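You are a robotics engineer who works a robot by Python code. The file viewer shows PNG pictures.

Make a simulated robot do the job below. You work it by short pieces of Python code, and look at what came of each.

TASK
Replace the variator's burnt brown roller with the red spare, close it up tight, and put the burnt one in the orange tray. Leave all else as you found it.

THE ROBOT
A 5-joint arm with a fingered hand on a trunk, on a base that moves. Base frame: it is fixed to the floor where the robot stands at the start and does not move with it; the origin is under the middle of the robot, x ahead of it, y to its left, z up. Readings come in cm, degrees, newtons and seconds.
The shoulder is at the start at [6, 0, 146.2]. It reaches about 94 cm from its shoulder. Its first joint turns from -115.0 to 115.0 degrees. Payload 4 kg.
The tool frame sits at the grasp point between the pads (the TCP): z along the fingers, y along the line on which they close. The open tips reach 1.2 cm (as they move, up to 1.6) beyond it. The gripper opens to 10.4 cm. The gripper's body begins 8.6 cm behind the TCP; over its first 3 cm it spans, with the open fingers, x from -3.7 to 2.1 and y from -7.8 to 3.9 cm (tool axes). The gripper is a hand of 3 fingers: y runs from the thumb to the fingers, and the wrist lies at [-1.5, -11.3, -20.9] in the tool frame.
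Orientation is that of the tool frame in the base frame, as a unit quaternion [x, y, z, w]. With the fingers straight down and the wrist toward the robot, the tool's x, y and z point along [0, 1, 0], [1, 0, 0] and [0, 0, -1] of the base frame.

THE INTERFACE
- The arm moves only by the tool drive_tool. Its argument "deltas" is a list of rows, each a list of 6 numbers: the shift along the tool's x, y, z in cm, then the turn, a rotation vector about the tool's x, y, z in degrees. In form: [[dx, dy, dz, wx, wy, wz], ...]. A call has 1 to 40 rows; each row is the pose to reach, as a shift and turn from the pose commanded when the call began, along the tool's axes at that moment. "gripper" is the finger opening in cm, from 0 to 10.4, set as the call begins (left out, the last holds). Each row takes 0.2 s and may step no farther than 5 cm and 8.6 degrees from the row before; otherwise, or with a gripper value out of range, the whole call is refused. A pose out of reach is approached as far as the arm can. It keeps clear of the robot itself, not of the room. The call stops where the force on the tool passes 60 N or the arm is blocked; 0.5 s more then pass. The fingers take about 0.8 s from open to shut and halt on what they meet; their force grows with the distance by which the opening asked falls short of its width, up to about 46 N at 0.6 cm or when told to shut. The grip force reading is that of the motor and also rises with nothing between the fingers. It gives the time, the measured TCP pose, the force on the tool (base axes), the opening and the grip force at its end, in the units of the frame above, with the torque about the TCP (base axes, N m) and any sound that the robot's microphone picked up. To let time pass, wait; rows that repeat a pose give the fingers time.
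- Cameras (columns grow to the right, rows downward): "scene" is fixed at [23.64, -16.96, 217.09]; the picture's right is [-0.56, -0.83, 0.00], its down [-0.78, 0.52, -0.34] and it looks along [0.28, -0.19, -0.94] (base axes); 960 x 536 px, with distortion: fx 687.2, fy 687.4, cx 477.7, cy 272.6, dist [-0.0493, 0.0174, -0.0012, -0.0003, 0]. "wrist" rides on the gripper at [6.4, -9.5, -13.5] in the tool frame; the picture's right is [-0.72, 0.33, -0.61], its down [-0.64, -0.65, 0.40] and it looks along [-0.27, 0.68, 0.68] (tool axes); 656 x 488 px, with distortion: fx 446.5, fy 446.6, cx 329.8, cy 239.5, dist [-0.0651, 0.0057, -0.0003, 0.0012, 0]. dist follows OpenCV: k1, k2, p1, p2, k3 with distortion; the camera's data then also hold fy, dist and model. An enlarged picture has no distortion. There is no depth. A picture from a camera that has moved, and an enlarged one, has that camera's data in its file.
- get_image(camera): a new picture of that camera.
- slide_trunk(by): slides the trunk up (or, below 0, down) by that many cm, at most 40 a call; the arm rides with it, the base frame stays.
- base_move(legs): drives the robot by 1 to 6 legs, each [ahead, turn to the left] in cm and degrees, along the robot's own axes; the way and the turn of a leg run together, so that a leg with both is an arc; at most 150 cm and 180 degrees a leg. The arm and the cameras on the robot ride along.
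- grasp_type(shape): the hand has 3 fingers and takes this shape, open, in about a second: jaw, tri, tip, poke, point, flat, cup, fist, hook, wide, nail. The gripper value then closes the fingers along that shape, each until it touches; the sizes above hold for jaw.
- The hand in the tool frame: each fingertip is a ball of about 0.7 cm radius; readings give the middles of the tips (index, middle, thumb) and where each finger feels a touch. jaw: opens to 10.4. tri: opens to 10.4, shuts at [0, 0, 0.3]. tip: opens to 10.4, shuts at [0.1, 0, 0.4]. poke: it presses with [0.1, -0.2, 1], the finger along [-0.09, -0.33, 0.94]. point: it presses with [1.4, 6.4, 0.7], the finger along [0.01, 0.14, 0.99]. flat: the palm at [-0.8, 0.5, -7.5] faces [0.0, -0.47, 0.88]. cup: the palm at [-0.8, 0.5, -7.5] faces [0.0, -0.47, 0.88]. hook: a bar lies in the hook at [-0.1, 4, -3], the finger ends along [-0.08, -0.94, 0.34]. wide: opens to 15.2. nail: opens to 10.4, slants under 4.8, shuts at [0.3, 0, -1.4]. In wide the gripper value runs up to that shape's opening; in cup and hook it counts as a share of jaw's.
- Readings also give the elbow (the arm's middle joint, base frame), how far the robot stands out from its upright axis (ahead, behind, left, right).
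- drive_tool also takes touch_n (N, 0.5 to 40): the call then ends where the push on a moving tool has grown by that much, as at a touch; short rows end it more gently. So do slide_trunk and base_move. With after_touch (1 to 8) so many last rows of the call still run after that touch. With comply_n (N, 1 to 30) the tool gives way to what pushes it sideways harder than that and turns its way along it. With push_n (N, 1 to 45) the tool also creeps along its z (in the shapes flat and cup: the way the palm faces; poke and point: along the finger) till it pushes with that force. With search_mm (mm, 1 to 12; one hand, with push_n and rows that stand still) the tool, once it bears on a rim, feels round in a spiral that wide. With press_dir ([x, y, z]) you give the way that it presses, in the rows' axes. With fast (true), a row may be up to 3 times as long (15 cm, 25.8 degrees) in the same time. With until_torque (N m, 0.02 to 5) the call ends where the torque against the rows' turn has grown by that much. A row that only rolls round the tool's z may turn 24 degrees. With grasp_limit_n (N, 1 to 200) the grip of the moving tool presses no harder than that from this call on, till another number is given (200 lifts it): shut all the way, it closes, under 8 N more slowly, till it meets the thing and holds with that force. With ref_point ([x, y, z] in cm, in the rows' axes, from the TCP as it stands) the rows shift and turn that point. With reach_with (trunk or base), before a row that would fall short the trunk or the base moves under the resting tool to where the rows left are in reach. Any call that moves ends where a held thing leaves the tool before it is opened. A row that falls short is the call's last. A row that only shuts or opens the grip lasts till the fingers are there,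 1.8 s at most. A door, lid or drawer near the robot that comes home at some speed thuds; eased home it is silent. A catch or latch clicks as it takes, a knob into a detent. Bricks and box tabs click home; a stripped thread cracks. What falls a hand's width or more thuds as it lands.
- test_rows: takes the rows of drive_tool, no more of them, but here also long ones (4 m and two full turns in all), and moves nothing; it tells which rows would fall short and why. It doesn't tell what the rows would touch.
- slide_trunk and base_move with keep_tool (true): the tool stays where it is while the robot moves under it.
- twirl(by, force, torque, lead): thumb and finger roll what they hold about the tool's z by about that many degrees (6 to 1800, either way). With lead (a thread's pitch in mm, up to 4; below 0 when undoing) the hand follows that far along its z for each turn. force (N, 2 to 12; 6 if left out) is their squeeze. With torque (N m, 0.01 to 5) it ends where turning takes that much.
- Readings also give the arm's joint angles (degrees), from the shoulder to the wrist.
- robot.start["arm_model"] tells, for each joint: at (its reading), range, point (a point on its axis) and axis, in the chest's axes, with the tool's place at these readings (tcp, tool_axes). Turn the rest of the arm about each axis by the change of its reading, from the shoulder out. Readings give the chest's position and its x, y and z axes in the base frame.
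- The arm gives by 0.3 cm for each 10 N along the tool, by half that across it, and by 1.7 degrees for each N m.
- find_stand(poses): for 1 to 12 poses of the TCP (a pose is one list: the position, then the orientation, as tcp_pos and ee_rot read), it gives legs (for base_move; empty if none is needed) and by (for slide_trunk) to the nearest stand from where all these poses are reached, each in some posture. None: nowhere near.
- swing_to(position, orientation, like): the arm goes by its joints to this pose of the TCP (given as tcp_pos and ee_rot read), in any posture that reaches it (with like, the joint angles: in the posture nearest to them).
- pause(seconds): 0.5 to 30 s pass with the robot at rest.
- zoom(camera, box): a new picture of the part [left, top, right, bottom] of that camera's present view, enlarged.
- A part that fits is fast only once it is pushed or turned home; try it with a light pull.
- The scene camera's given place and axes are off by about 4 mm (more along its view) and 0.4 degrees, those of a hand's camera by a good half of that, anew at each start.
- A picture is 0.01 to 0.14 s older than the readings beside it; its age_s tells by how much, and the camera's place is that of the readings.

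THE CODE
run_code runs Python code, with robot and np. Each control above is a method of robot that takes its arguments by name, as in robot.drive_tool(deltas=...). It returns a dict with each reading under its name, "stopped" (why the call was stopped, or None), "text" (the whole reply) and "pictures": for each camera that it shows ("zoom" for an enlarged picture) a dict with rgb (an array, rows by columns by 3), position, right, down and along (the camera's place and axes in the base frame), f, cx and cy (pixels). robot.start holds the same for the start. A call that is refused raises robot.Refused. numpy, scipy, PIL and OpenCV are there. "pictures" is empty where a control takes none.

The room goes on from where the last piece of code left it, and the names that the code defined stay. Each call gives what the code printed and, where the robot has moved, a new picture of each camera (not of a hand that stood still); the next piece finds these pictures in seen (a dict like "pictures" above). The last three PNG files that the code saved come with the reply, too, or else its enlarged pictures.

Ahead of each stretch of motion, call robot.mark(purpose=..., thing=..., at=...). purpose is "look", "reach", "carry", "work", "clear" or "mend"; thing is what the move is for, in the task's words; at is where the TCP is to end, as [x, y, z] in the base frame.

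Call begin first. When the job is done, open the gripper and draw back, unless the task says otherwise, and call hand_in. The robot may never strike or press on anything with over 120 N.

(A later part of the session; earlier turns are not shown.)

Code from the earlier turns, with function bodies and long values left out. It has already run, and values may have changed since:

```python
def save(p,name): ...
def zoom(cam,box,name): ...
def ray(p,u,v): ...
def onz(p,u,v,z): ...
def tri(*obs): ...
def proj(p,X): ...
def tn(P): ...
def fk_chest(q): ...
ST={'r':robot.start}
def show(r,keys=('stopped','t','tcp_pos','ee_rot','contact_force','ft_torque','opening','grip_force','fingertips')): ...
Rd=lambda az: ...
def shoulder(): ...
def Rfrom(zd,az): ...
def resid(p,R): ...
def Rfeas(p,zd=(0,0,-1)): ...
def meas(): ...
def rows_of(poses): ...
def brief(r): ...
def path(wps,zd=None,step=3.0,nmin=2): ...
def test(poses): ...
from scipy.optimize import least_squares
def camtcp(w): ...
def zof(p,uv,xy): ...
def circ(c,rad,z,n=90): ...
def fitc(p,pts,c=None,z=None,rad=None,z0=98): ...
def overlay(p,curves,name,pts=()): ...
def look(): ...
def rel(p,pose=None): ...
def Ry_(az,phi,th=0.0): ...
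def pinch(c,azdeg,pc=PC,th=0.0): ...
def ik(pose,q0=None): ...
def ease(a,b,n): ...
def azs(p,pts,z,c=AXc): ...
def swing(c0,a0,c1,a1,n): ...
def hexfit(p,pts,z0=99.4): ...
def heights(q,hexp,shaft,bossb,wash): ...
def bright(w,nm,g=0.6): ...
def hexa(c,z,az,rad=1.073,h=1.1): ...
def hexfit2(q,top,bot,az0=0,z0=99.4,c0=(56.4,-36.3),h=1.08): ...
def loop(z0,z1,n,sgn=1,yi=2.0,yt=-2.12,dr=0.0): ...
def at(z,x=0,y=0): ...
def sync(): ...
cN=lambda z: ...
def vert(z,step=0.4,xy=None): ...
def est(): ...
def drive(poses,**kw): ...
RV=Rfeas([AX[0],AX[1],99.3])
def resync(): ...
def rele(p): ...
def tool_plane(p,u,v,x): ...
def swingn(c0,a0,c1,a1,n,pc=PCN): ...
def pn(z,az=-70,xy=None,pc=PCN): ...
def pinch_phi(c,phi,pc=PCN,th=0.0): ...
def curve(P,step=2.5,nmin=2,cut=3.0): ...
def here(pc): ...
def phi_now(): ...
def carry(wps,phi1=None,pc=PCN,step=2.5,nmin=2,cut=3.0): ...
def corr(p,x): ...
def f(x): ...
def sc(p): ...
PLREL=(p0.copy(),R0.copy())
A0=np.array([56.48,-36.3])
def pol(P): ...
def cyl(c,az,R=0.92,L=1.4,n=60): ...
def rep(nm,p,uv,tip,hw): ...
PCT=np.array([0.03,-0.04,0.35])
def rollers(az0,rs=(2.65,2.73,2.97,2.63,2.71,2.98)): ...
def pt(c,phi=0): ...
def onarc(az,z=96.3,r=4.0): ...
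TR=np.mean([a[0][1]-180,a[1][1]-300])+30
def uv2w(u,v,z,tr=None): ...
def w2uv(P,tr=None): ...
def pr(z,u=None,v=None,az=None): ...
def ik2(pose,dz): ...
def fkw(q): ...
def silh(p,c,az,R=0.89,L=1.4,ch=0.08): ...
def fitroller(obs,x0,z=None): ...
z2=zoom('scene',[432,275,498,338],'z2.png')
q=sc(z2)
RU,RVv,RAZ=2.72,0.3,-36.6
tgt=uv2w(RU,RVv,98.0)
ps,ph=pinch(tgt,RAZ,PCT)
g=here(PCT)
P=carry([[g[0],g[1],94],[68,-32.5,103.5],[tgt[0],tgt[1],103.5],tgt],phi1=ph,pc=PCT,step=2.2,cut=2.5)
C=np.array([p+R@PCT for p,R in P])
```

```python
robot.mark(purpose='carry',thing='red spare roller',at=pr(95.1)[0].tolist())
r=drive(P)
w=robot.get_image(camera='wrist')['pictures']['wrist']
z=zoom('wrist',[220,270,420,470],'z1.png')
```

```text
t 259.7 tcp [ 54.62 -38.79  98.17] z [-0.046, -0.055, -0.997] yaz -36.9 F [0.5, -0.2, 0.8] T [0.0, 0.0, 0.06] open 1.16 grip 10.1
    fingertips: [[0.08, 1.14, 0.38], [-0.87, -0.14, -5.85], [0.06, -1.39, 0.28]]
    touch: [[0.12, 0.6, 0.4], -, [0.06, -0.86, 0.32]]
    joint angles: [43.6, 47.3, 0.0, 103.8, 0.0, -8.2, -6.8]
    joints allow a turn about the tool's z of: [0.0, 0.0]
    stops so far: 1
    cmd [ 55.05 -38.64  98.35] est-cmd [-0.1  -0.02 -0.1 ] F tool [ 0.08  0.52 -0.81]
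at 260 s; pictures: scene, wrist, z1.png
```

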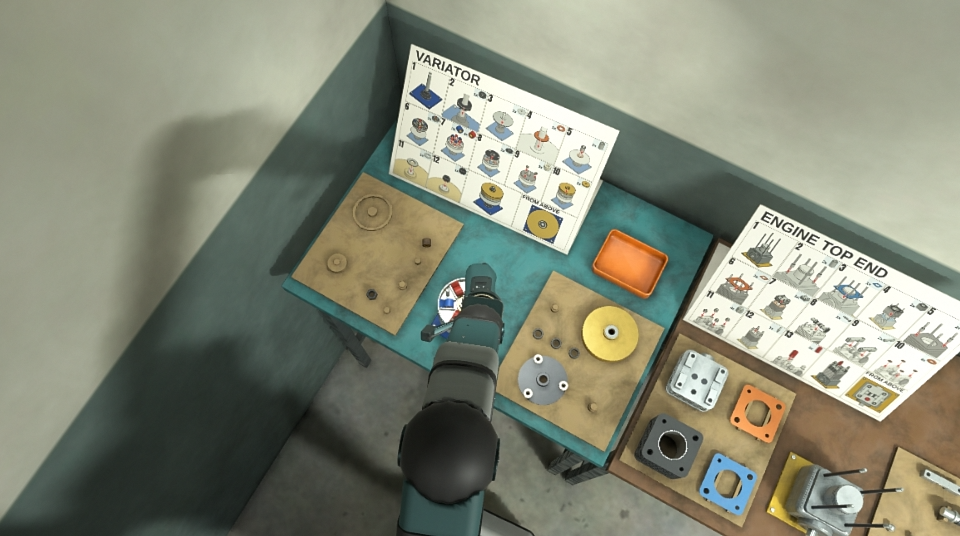

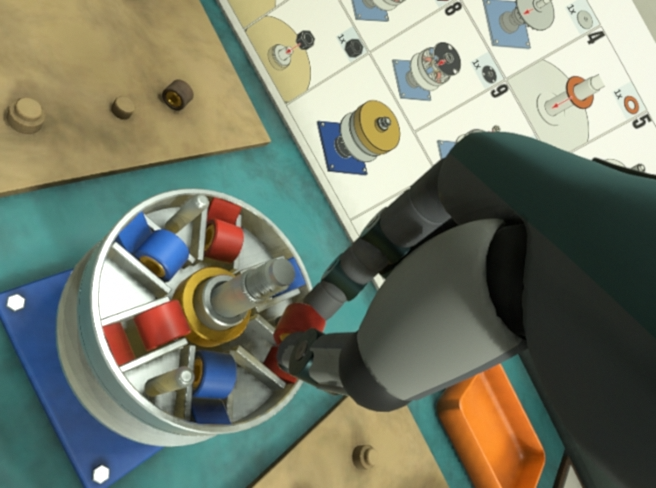

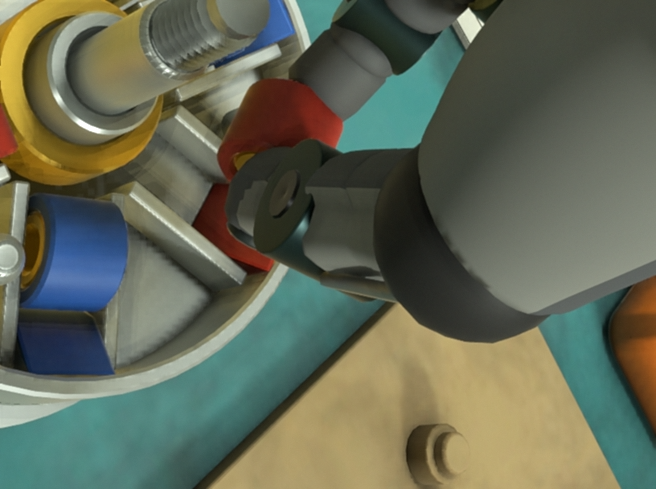

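```python
z=zoom('wrist',[215,285,345,415],'z1.png');q=rele(z)
p,R=est()
rc=p+R@np.array([0.1,-0.13,0.85])
print('roller est uv',w2uv(rc))
ribs=[np.array([uv2w(1.85,0.99,94.43),uv2w(4.67,1.09,94.43)]),np.array([uv2w(1.86,-0.62,94.43),uv2w(4.64,-0.5,94.43)])]
overlay(q,cyl(rc,RAZ,R=0.88)+ribs,'z2.png')
bright(z,'z1.png')
```

```text
roller est uv [ 2.77  0.14 97.4 ]
at 260 s; pictures: z2.png, z1.png
```

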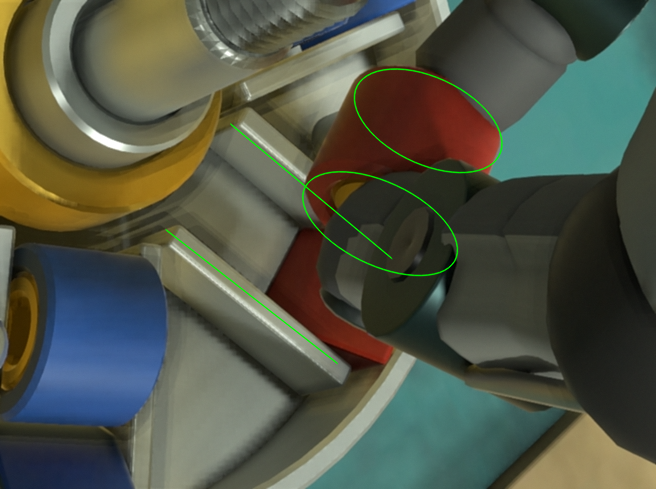

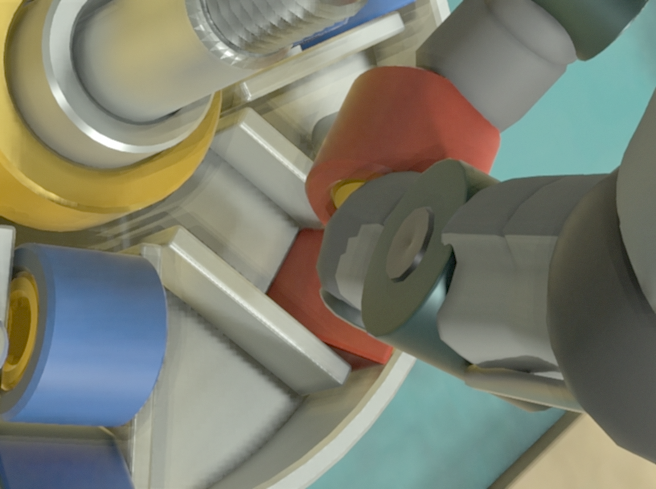

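```python
for nm,pts in (('near',[(178,226),(350,366)]),('far',[(235,125),(305,182)])):
    print(nm,[np.round(w2uv(onz(q,u,v,94.43)),2) for u,v in pts])
RU,RVv=2.6,0.4
P=[pr(97.4,u=2.66,v=0.35),pr(96.8),pr(96.3),pr(95.9),pr(95.65),pr(95.45),pr(95.3),pr(95.2)]
r=drive(P,touch_n=3)
z=zoom('wrist',[215,285,345,415],'z1.png');q=rele(z);bright(z,'z1.png')
p,R=est();rc=p+R@np.array([0.1,-0.13,0.85]);print('roller est uv',w2uv(rc))
overlay(q,cyl(rc,RAZ,R=0.88)+ribs,'z2.png')
```

```text
near [array([ 1.97, -0.49, 94.43]), array([ 4.82, -0.42, 94.43])]
far [array([ 1.91,  1.02, 94.43]), array([ 3.1 ,  1.08, 94.43])]
t 261.4 tcp [ 54.83 -38.75  96.28] z [-0.042, -0.055, -0.998] yaz -36.7 F [-0.5, 0.5, 2.2] T [-0.01, 0.0, 0.01] open 1.15 grip 10.2
    fingertips: [[0.14, 1.0, 0.38], [-0.87, -0.14, -5.85], [0.06, -1.39, 0.28]]
    touch: [[0.14, 0.6, 0.36], -, [0.06, -0.79, 0.29]]
    joint angles: [43.5, 50.1, 0.0, 102.5, 0.0, -9.8, -6.6]
    joints allow a turn about the tool's z of: [0.0, 0.0]
    stops so far: 1
    stopped in row 6: the force on the tool changed by as much as was asked; the commanded pose now lies on the row's line, as far along as the tool got
    cmd [ 55.2  -38.61  96.38] est-cmd [-0.01 -0.11  0.  ] F tool [-0.05 -0.7  -2.2 ]
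roller est uv [ 2.66  0.37 95.53]
at 261 s; pictures: scene, wrist, z1.png, z2.png
```

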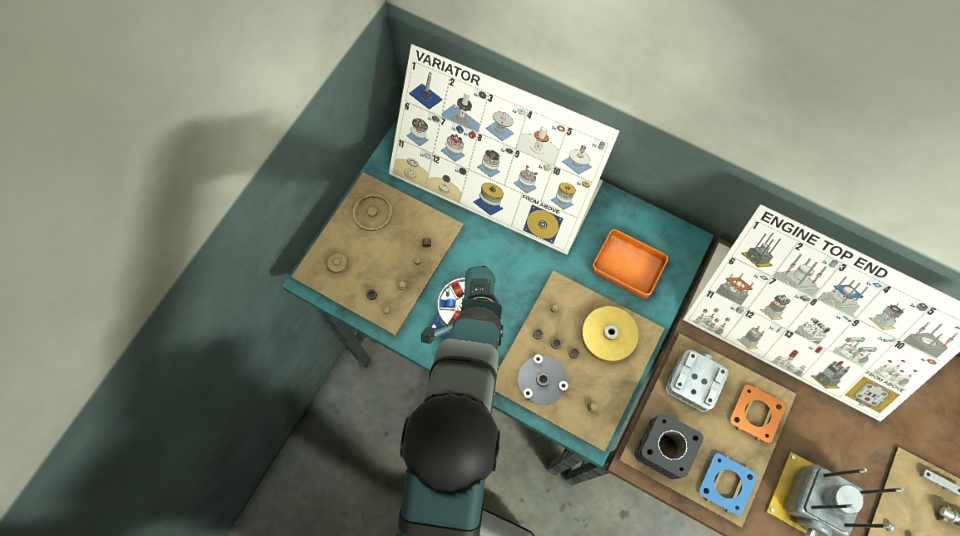

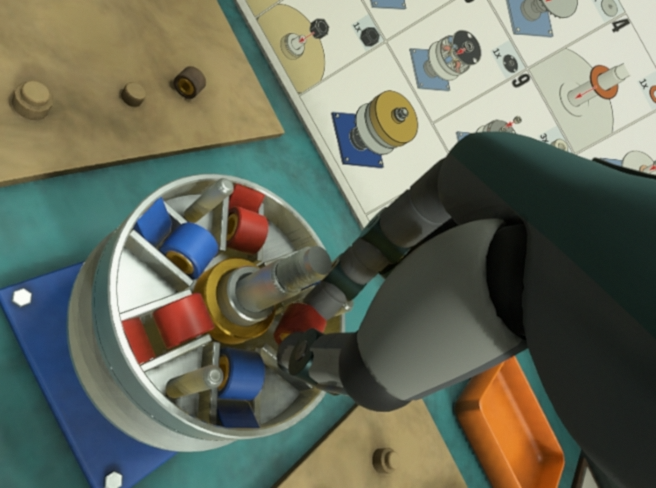

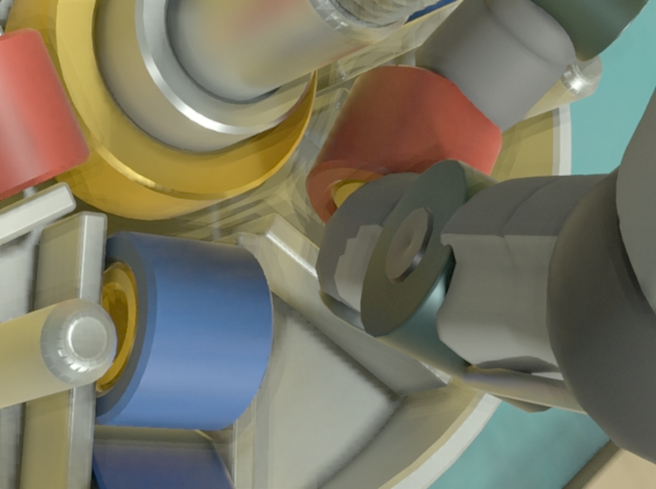

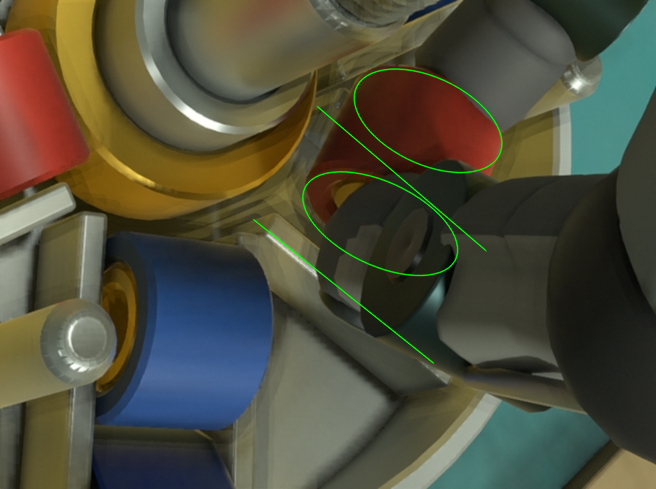

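```python
print('near',[np.round(w2uv(onz(q,u,v,94.43)),2) for u,v in [(274,215),(318,250),(448,368)]])
print('pin top',np.round(w2uv(onz(q,585,75,96.6)),2),pol(onz(q,585,75,96.6)))
print('pin2 top',pol(onz(q,82,340,96.65)))
p,R=est()
for t in ST['r']['fingertips']: print(np.round(w2uv(p+R@np.array(t)),2))
z=zoom('wrist',[290,250,390,350],'z1.png');bright(z,'z1.png')
```

```text
near [array([ 2.05, -0.42, 94.43]), array([ 2.72, -0.39, 94.43]), array([ 4.85, -0.43, 94.43])]
pin top [ 3.63  2.26 96.6 ] (4.27, -96.6)
pin2 top (3.75, 143.9)
[ 2.56  1.49 96.  ]
[  3.16   0.37 102.28]
[ 2.7  -0.89 96.1 ]
at 262 s; pictures: z1.png
```

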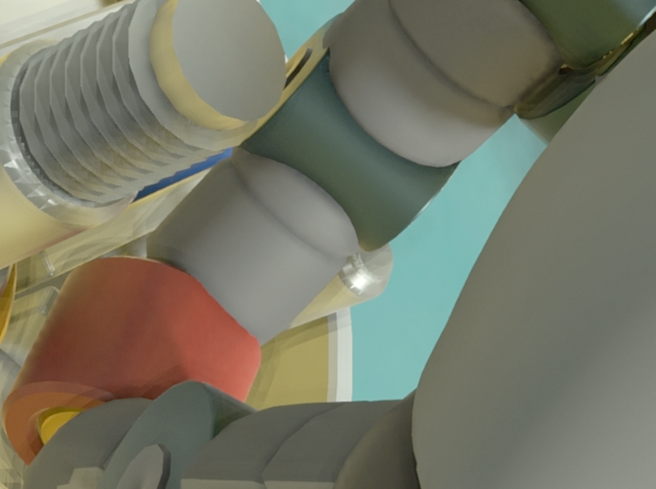

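```python
r=robot.pause(seconds=0.8);ST['r']=r;brief(r)
```

```text
t 263.3 tcp [ 54.83 -38.75  96.29] z [-0.042, -0.055, -0.998] yaz -36.7 F [-0.5, -0.4, 1.2] T [0.0, 0.02, -0.02] open 1.15 grip 10.1
    mean force: [-0.22, 0.18, 1.23]
    fingertips: [[0.14, 1.0, 0.38], [-0.87, -0.14, -5.85], [0.06, -1.39, 0.28]]
    touch: [[0.17, 0.59, 0.3], -, [0.16, -0.76, 0.33]]
    joint angles: [43.5, 50.1, 0.0, 102.5, 0.0, -9.8, -6.6]
    stops so far: 1
at 263 s; pictures: scene, wrist
```

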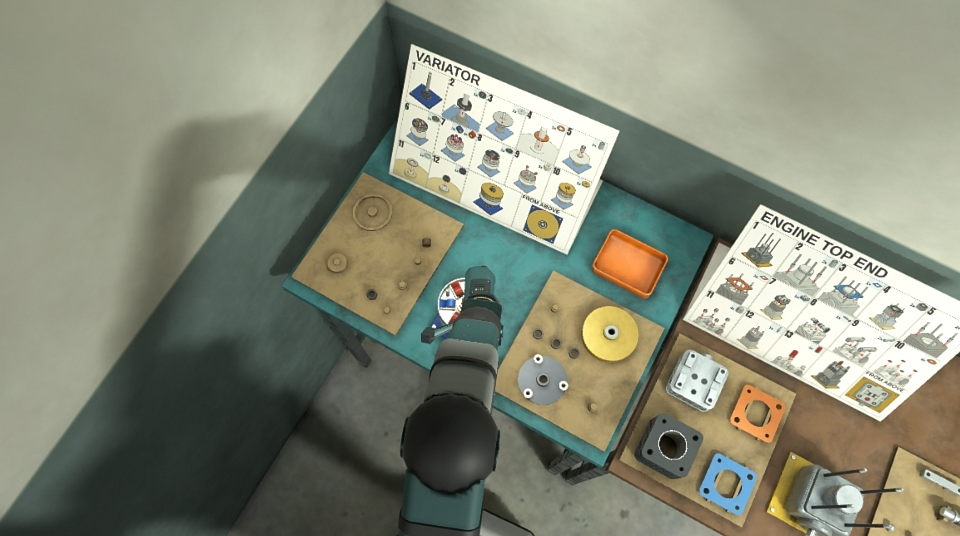

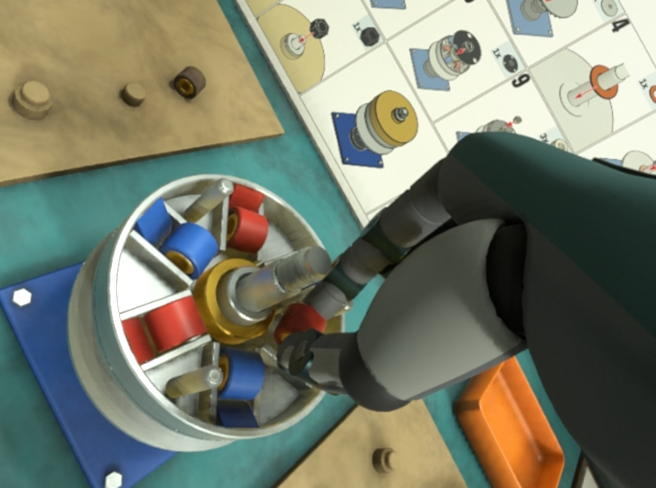

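```python
z=zoom('wrist',[70,160,370,460],'z1.png');q=rele(z)
z['rgb']=np.clip(255*(np.array(z['rgb'])/255.)**0.7,0,255).astype(np.uint8);q['rgb']=z['rgb']
pins=[onarc(a,96.65) for a in (-96.5,143.5,23.5)]
overlay(q,[circ(A0,5.0,95.2),circ(A0,4.8,95.2),circ(A0,0.55,99.6)],'z2.png',pins)
```

```text
at 263 s; pictures: z1.png, z2.png
```

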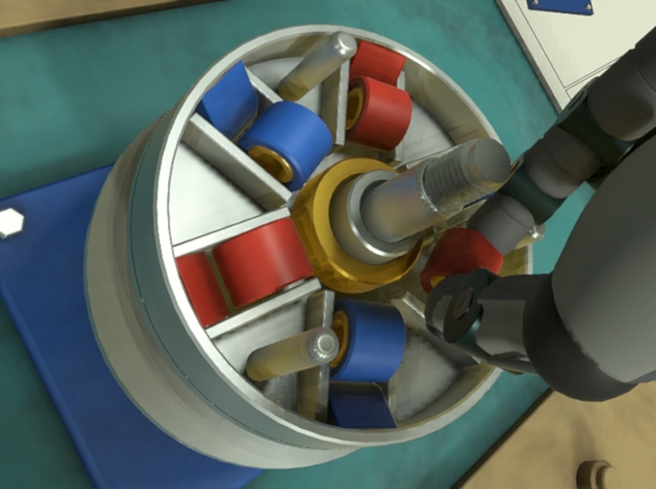

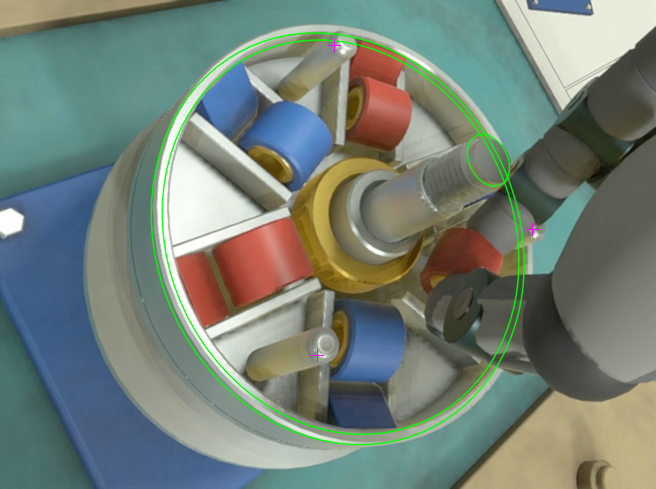

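```python
RU,RVv=2.5,0.4
P=[pr(95.9,u=2.53),pr(95.7),pr(95.5),pr(95.35),pr(95.2),pr(95.1)]
r=drive(P,touch_n=4)
z=zoom('wrist',[215,285,345,415],'z1.png');q=rele(z);bright(z,'z1.png')
p,R=est();rc=p+R@np.array([0.1,-0.13,0.85]);print('roller est uv',w2uv(rc))
```

```text
t 264.6 tcp [ 54.85 -38.71  96.25] z [-0.042, -0.055, -0.998] yaz -36.7 F [-0.3, 0.3, 1.4] T [0.02, -0.01, -0.02] open 1.15 grip 10.2
    fingertips: [[0.15, 0.97, 0.31], [-0.87, -0.14, -5.85], [0.13, -1.44, 0.24]]
    touch: [[0.08, 0.59, 0.38], -, [0.11, -0.77, 0.35]]
    joint angles: [43.4, 50.2, 0.0, 102.5, 0.0, -9.8, -6.6]
    joints allow a turn about the tool's z of: [0.0, 0.0]
    stops so far: 1
    stopped in row 4: the force on the tool changed by as much as was asked; the commanded pose now lies on the row's line, as far along as the tool got
    cmd [ 55.23 -38.58  96.3 ] est-cmd [-0.02 -0.03 -0.02] F tool [-0.04 -0.42 -1.4 ]
roller est uv [ 2.56  0.31 95.43]
at 265 s; pictures: scene, wrist, z1.png
```

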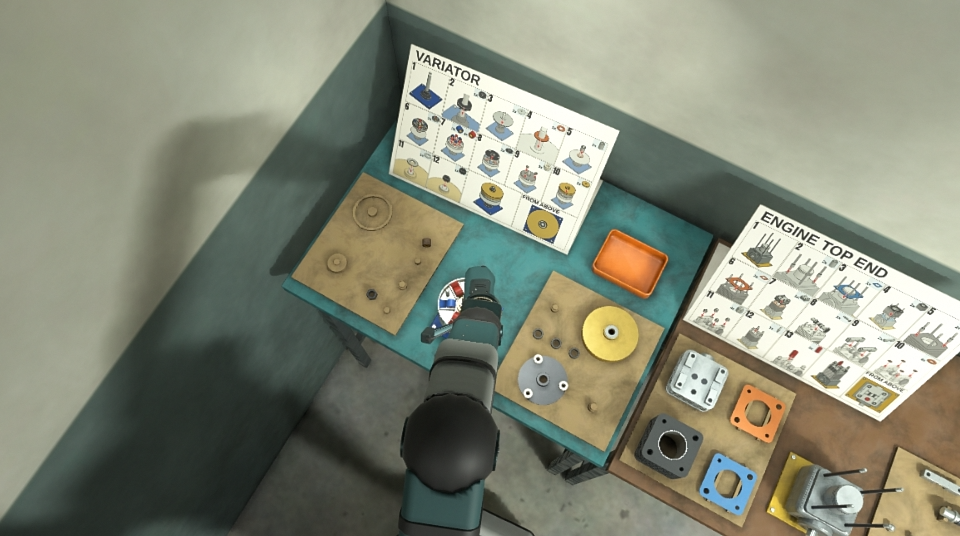

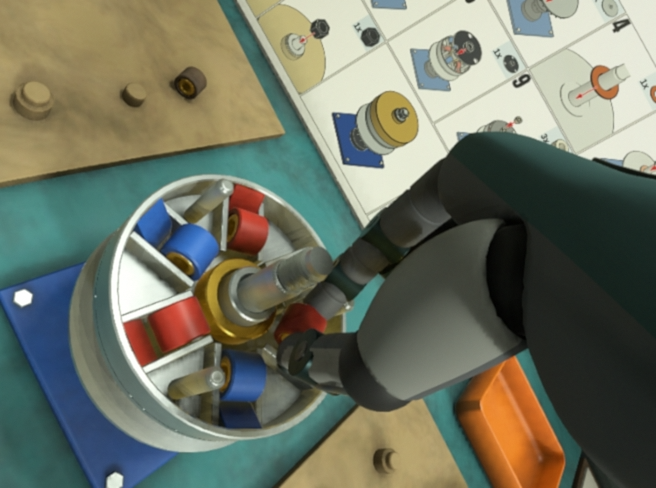

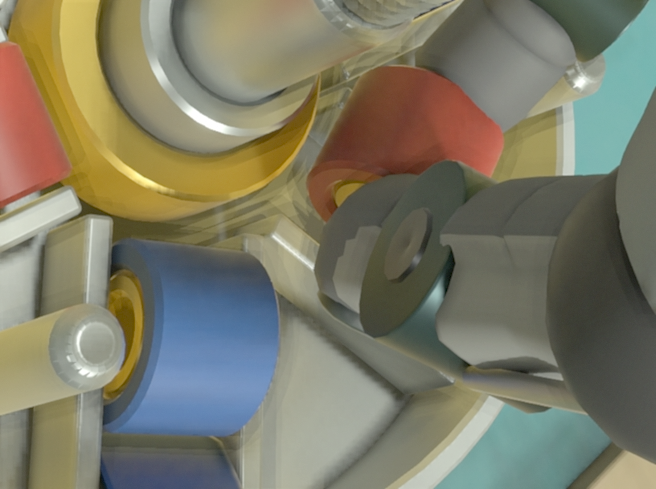

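```python
RU,RVv=2.6,0.25
robot.mark(purpose='carry',thing='red spare roller',at=pr(95.15)[0].tolist())
P=[pr(96.12,v=0.33,u=2.55),pr(96.08),pr(95.9),pr(95.7),pr(95.5),pr(95.35),pr(95.22),pr(95.12)]
r=drive(P,touch_n=3.5)
z=zoom('wrist',[215,285,345,415],'z1.png');q=rele(z);bright(z,'z1.png')
p,R=est();rc=p+R@np.array([0.1,-0.13,0.85]);print('roller est uv',w2uv(rc))
```

```text
t 266.6 tcp [ 54.73 -38.48  95.31] z [-0.041, -0.056, -0.998] yaz -36.6 F [0.3, -0.9, 2.7] T [-0.05, -0.02, 0.0] open 1.15 grip 9.8
    fingertips: [[0.15, 0.97, 0.31], [-0.87, -0.14, -5.85], [0.13, -1.44, 0.24]]
    touch: [[0.06, 0.7, 0.49], -, [0.04, -0.8, 0.29]]
    joint angles: [43.5, 51.1, 0.0, 102.6, 0.0, -11.0, -6.7]
    joints allow a turn about the tool's z of: [0.0, 0.0]
    stops so far: 1
    cmd [ 55.08 -38.52  95.47] est-cmd [-0.06 -0.07  0.06] F tool [-0.73  0.78 -2.65]
roller est uv [ 2.66  0.15 94.68]
at 267 s; pictures: scene, wrist, z1.png
```

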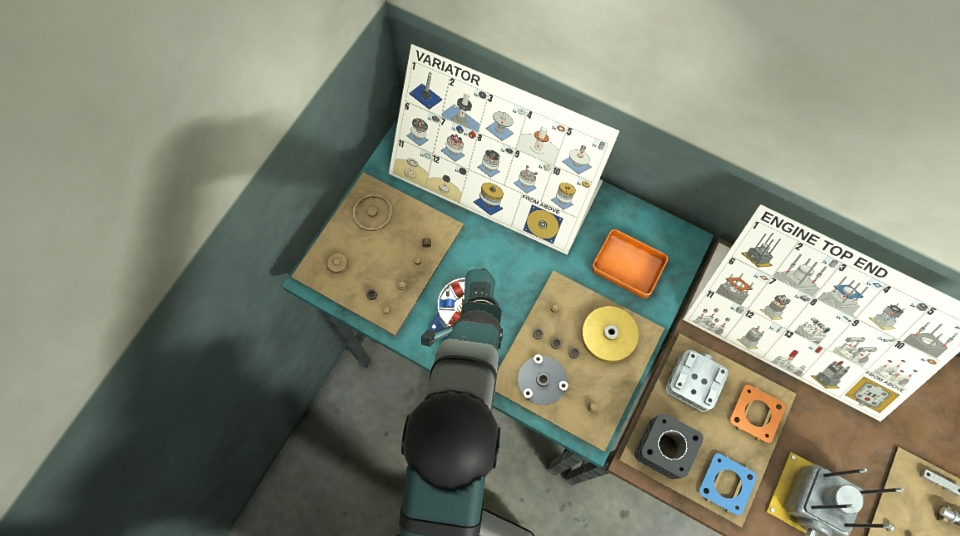

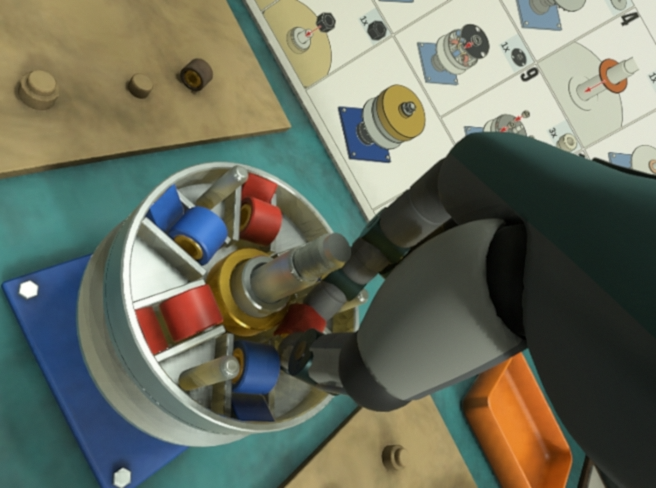

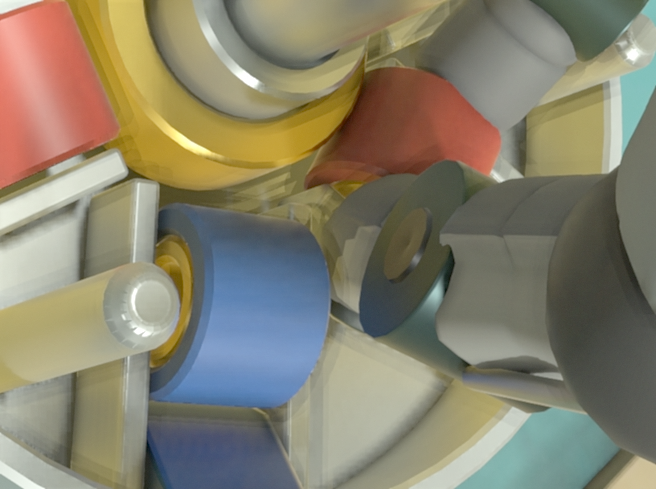

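```python
robot.mark(purpose='clear',thing='red spare roller',at=pr(98.0)[0].tolist())
P=[pr(95.2),pr(95.2),pr(95.22),pr(95.5),pr(96.1),pr(96.9),pr(97.6),pr(98.0)]
r=drive(P,gripper=1.7)
z=zoom('wrist',[180,270,340,430],'z1.png');q=rele(z);bright(z,'z1.png')
z2=zoom('scene',[505,345,580,415],'z2.png')
```

```text
t 269.1 tcp [ 54.8  -38.5   98.29] z [-0.042, -0.055, -0.998] yaz -36.6 F [-0.3, -0.4, 0.0] T [-0.02, -0.02, -0.03] open 1.78 grip 0.2
    fingertips: [[0.01, 1.39, 0.43], [-0.81, -0.38, -5.2], [0.12, -1.65, 0.35]]
    joint angles: [43.4, 47.2, 0.0, 103.9, 0.0, -8.2, -6.6]
    joints allow a turn about the tool's z of: [0.0, 0.0]
    stops so far: 1
    cmd [ 55.08 -38.52  98.35] est-cmd [-0.02  0.05 -0.05] F tool [-0.5  -0.    0.04]
at 269 s; pictures: scene, wrist, z1.png, z2.png
```

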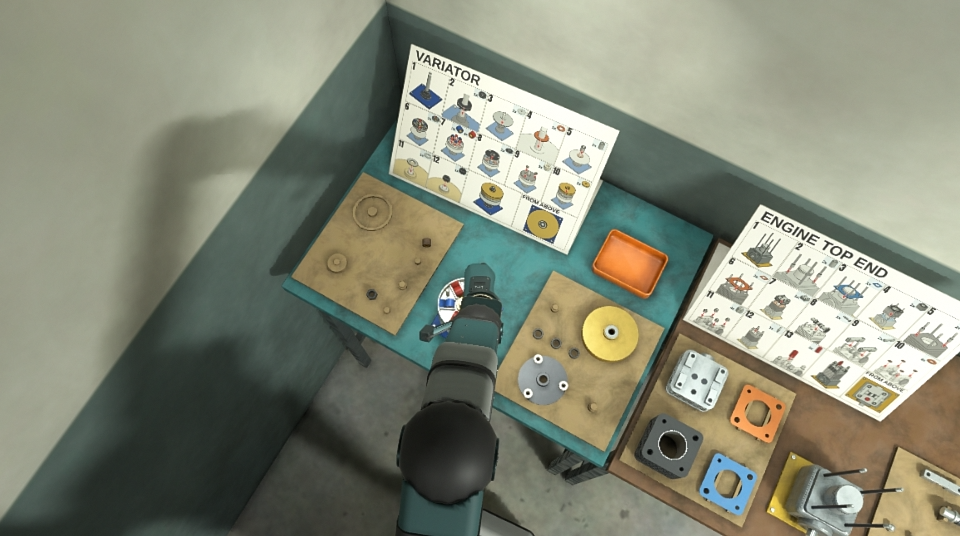

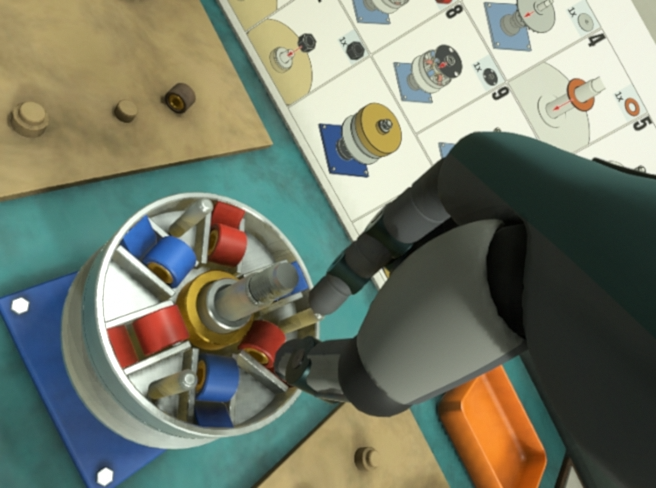

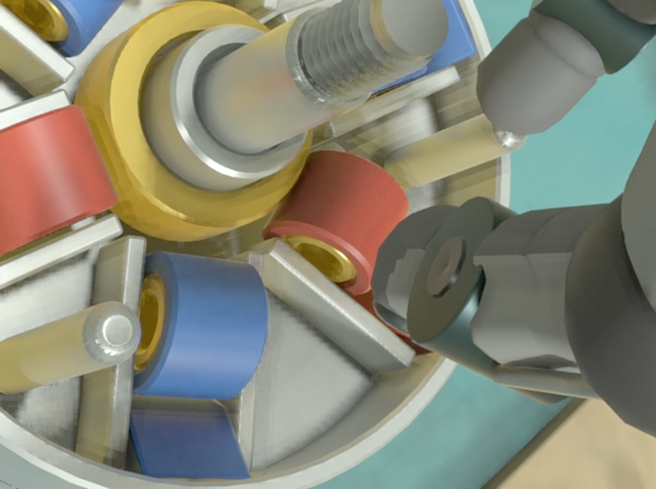

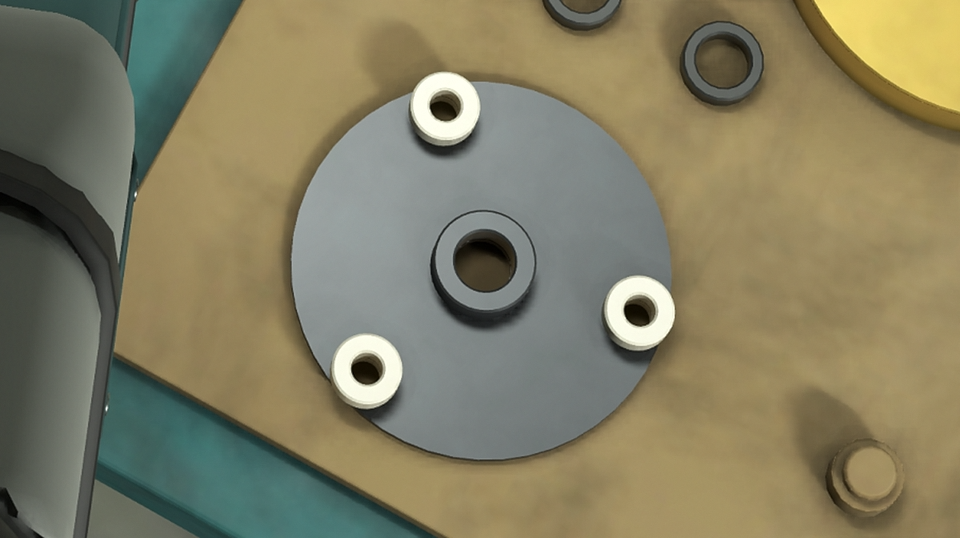

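```python
q2=sc(z2)
hub_o=[(435,262),(485,210),(536,262),(486,313),(450,225),(521,226),(522,298),(449,297)]
print('hub',fitc(q2,hub_o,z=87.4))
plate=[(292,265),(345,138),(560,100),(640,167),(671,260),(620,398),(490,460),(400,440),(310,345)]
print('plate',fitc(q2,plate,z=86.4))
B=[(445,105),(640,311),(367,370)]
for zb in (87.3,87.6):
    Bw=np.array([onz(q2,u,v,zb) for u,v in B]);m=Bw.mean(0);print(zb,m,[(round(float(np.linalg.norm((b-m)[:2])),2),round(float(np.degrees(np.arctan2(*(b-m)[1::-1]))),1)) for b in Bw])
print(PLREL, np.degrees(np.arctan2(PLREL[1][1,1],PLREL[1][0,1])), np.degrees(np.arctan2(RV[1,1],RV[0,1])))
print('pin',pol(onz(q,117,328,96.65)),pol(onz(q,512,137,96.55)))
w=seen['wrist'] if 'wrist' in seen else None
z3=zoom('wrist',[160,180,260,280],'z3.png')
```

```text
hub (array([ 37.8 , -41.64]), 87.4, 1.278, 0.024)
plate (array([ 37.83, -41.66]), 86.4, 4.779, 0.1)
87.3 [ 37.84 -41.63  87.3 ] [(4.06, -21.7), (4.05, -141.9), (4.05, 98.4)]
87.6 [ 37.81 -41.58  87.6 ] [(4.05, -21.7), (4.04, -141.9), (4.04, 98.4)]
(array([ 37.98, -41.5 ,  87.38]), array([[ 0.85,  0.53,  0.  ],
       [ 0.53, -0.85, -0.  ],
       [-0.  ,  0.  , -1.  ]])) -58.29282263896359 -39.891648466897415
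pin (3.78, 142.0) (4.13, -98.0)
at 269 s; pictures: z3.png
```

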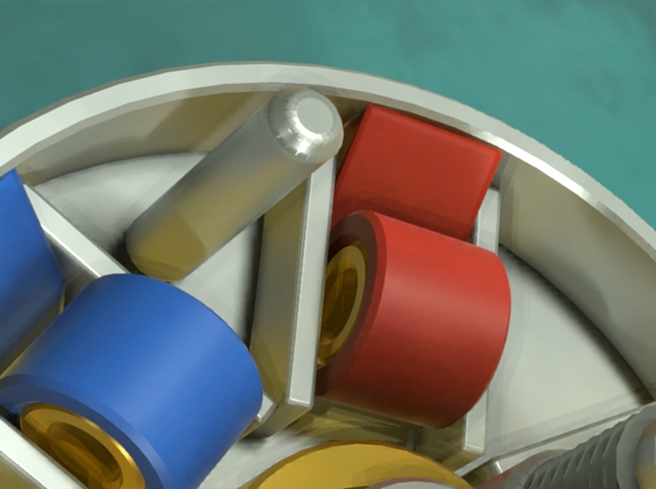

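```python
q3=rele(z3)
obs=[(q3,(313,114),0),(q,(117,328),120),(q,(514,137),240)]
def fitpins(obs,az0,z0=96.7):
    def f(x):
        o=[]
        for p,uv,da in obs:
            a=np.radians(x[2]+da);o+=list(proj(p,[x[0]+4.03*np.cos(a),x[1]+4.03*np.sin(a),x[3]])[0]-np.array(uv))
        return o
    s=least_squares(f,[A0[0],A0[1],az0,z0]);return s.x,np.round(s.fun,1)
print(fitpins(obs,23))
for a in (-98,-110,-123.3):
    ps=pt(onarc(a));print(a,onarc(a),np.degrees(np.arctan2(ps[1][1,1],ps[1][0,1])))
```

```text
(array([ 56.63, -36.49,  21.25,  96.55]), array([ 3.1,  2.3, -4.8,  2.4,  0.9, -7.4]))
-98 [ 55.92 -40.26  96.3 ] -43.11797295347609
-110 [ 55.11 -40.06  96.3 ] -43.50531771855702
-123.3 [ 54.28 -39.64  96.3 ] -43.76487926042472
at 269 s; pictures: none, as the robot has not moved
```

```python
pin0=np.array([56.0,-40.45,96.3])
robot.mark(purpose='reach',thing='guide pin of the variator',at=pt(pin0)[0].tolist())
P=carry([[pin0[0],pin0[1],98.1],pin0],phi1=0,pc=PCT,step=1.0,cut=0.6)
r=drive(P,gripper=2.0,touch_n=4)
z=zoom('wrist',[220,260,380,420],'z1.png');q=rele(z);bright(z,'z1.png')
```

```text
t 271.0 tcp [ 55.55 -40.52  96.35] z [-0.006, -0.001, -1.0] yaz -42.9 F [-0.7, -0.3, -0.1] T [0.01, 0.01, -0.03] open 2.2 grip 0.1
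    fingertips: [[-0.01, 1.69, 0.33], [-0.91, -0.44, -4.71], [-0.03, -1.79, 0.28]]
    joint angles: [44.7, 51.5, 0.0, 98.5, 0.0, -6.8, -0.4]
    joints allow a turn about the tool's z of: [0.0, 0.0]
    stops so far: 1
    cmd [ 56.01 -40.5   96.65] est-cmd [-0.11 -0.07 -0.04] F tool [-0.7 -0.3  0.1]
at 271 s; pictures: scene, wrist, z1.png
```

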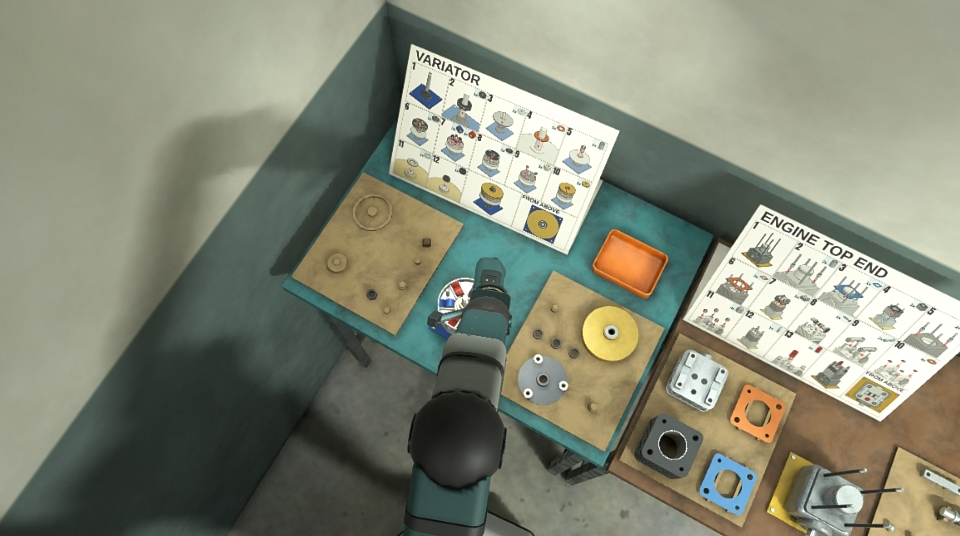

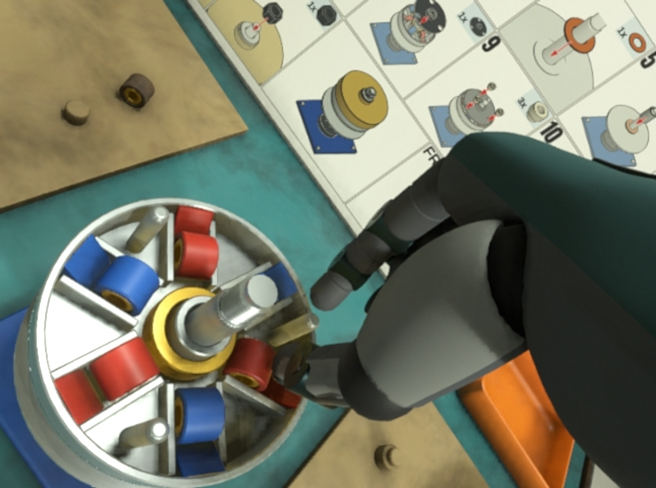

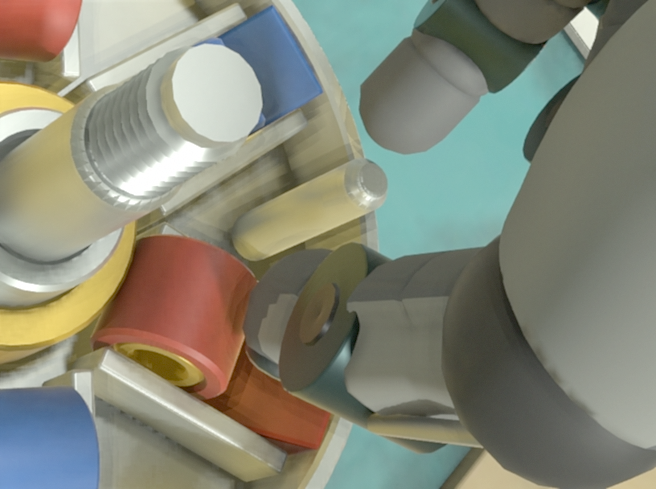

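```python
X=onz(q,372,181,96.55);p,R=est();print('pin',X,'in tool',R.T@(X-p))
robot.mark(purpose='work',thing='variator sheave (turn back by its guide pin)',at=pt(onarc(-123.3))[0].tolist())
r=drive([ST['cmd']],gripper=0,grasp_limit_n=6)
g0=here(PCT);r0,a0=pol(g0);print(r0,a0)
P=[pt(onarc(a0+(-123.4-a0)*u,96.3,r0+(4.0-r0)*u)) for u in ease(0,1,8)]
if r['opening']>0.3:
    r=drive(P,touch_n=6)
z=zoom('wrist',[20,190,330,488],'z1.png');q=rele(z);bright(z,'z1.png')
```

```text
pin [ 56.09 -40.62  96.55] in tool [0.09 0.17 0.06]
t 272.5 tcp [ 55.54 -40.53  96.38] z [-0.007, -0.003, -1.0] yaz -42.9 F [0.2, -0.7, 1.2] T [-0.04, 0.01, -0.03] open 0.23 grip 5.1
    mean force: [-0.12, -0.21, 0.23]
    fingertips: [[0.04, 0.83, 0.39], [-0.9, -0.37, -5.01], [0.03, -0.91, 0.23]]
    touch: [[0.19, 0.31, 0.33], -, [0.18, -0.23, 0.34]]
    joint angles: [44.7, 51.5, 0.0, 98.6, 0.0, -6.8, -0.4]
    joints allow a turn about the tool's z of: [0.0, 0.0]
    stops so far: 1
    cmd [ 56.01 -40.5   96.65] est-cmd [-0.17 -0.01 -0.1 ] F tool [-0.24  0.06 -0.23]
4.18 -96.6
at 273 s; pictures: scene, wrist, z1.png
```

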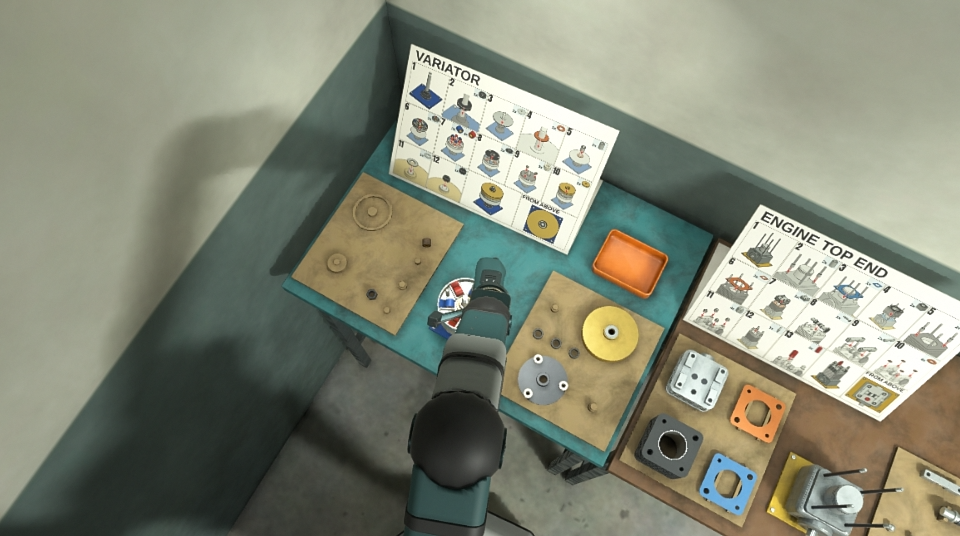

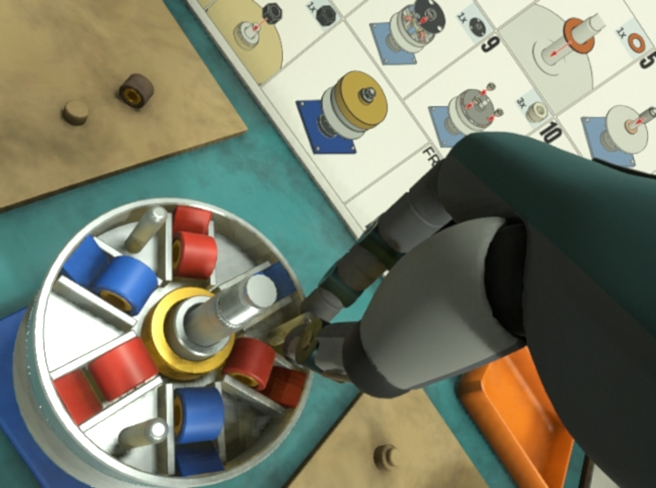

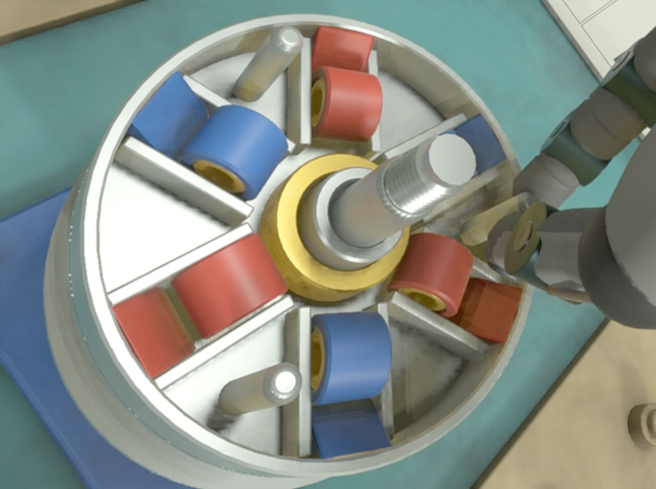

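```python
r=drive(P,touch_n=6)
z=zoom('wrist',[20,170,350,488],'z1.png');q=rele(z);bright(z,'z1.png')
```

```text
t 274.5 tcp [ 53.9  -39.87  96.46] z [0.001, -0.002, -1.0] yaz -43.7 F [-2.4, -3.9, 1.4] T [0.0, 0.01, -0.07] open 0.15 grip 6.1
    fingertips: [[0.04, 0.83, 0.39], [-0.92, -0.28, -5.76], [-0.04, -0.73, 0.32]]
    touch: [[0.28, 0.34, 0.39], -, [0.22, -0.32, 0.31]]
    joint angles: [45.3, 49.8, 0.0, 102.8, 0.0, -9.6, -0.2]
    joints allow a turn about the tool's z of: [0.0, 0.0]
    stops so far: 1
    cmd [ 54.29 -39.69  96.65] est-cmd [-0.11 -0.09 -0.07] F tool [-4.48  0.96 -1.4 ]
at 275 s; pictures: scene, wrist, z1.png
```

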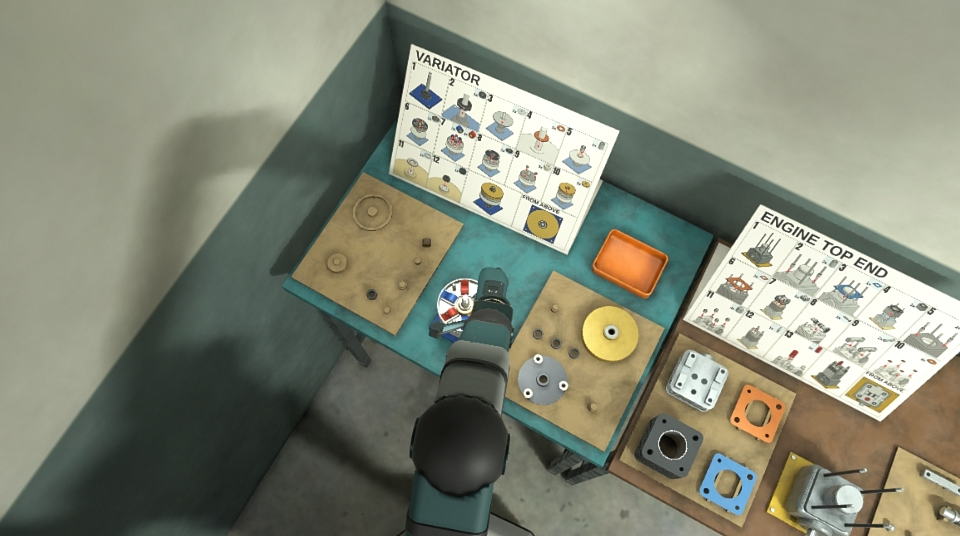

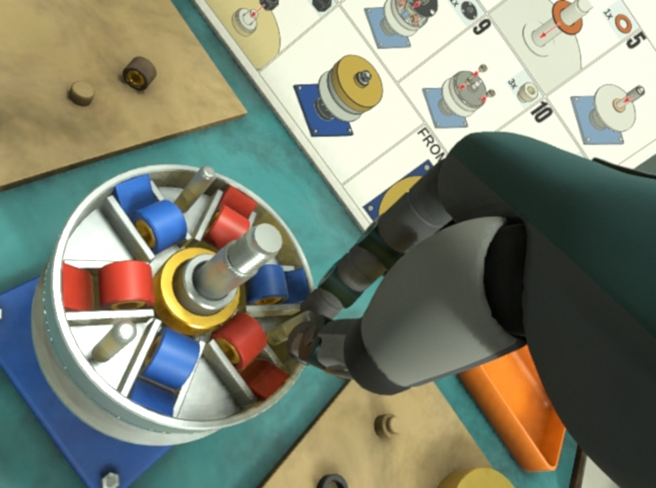

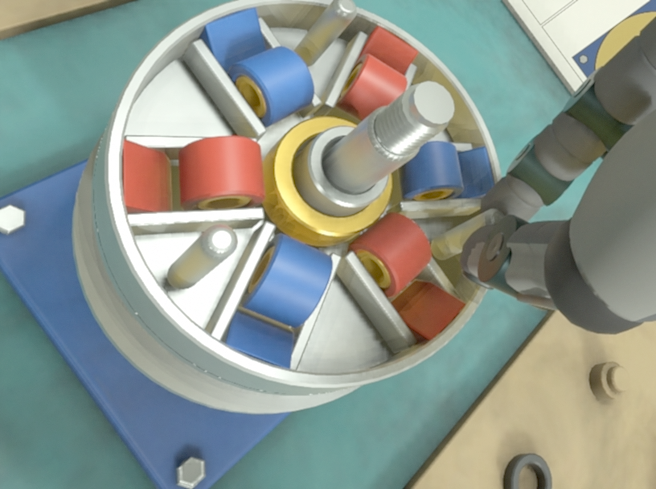

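```python
za=zoom('wrist',[170,140,250,220],'z1.png');zb=zoom('wrist',[85,295,165,375],'z2.png');zs=zoom('scene',[432,275,498,338],'z3.png')
```

```text
at 275 s; pictures: z1.png, z2.png, z3.png
```

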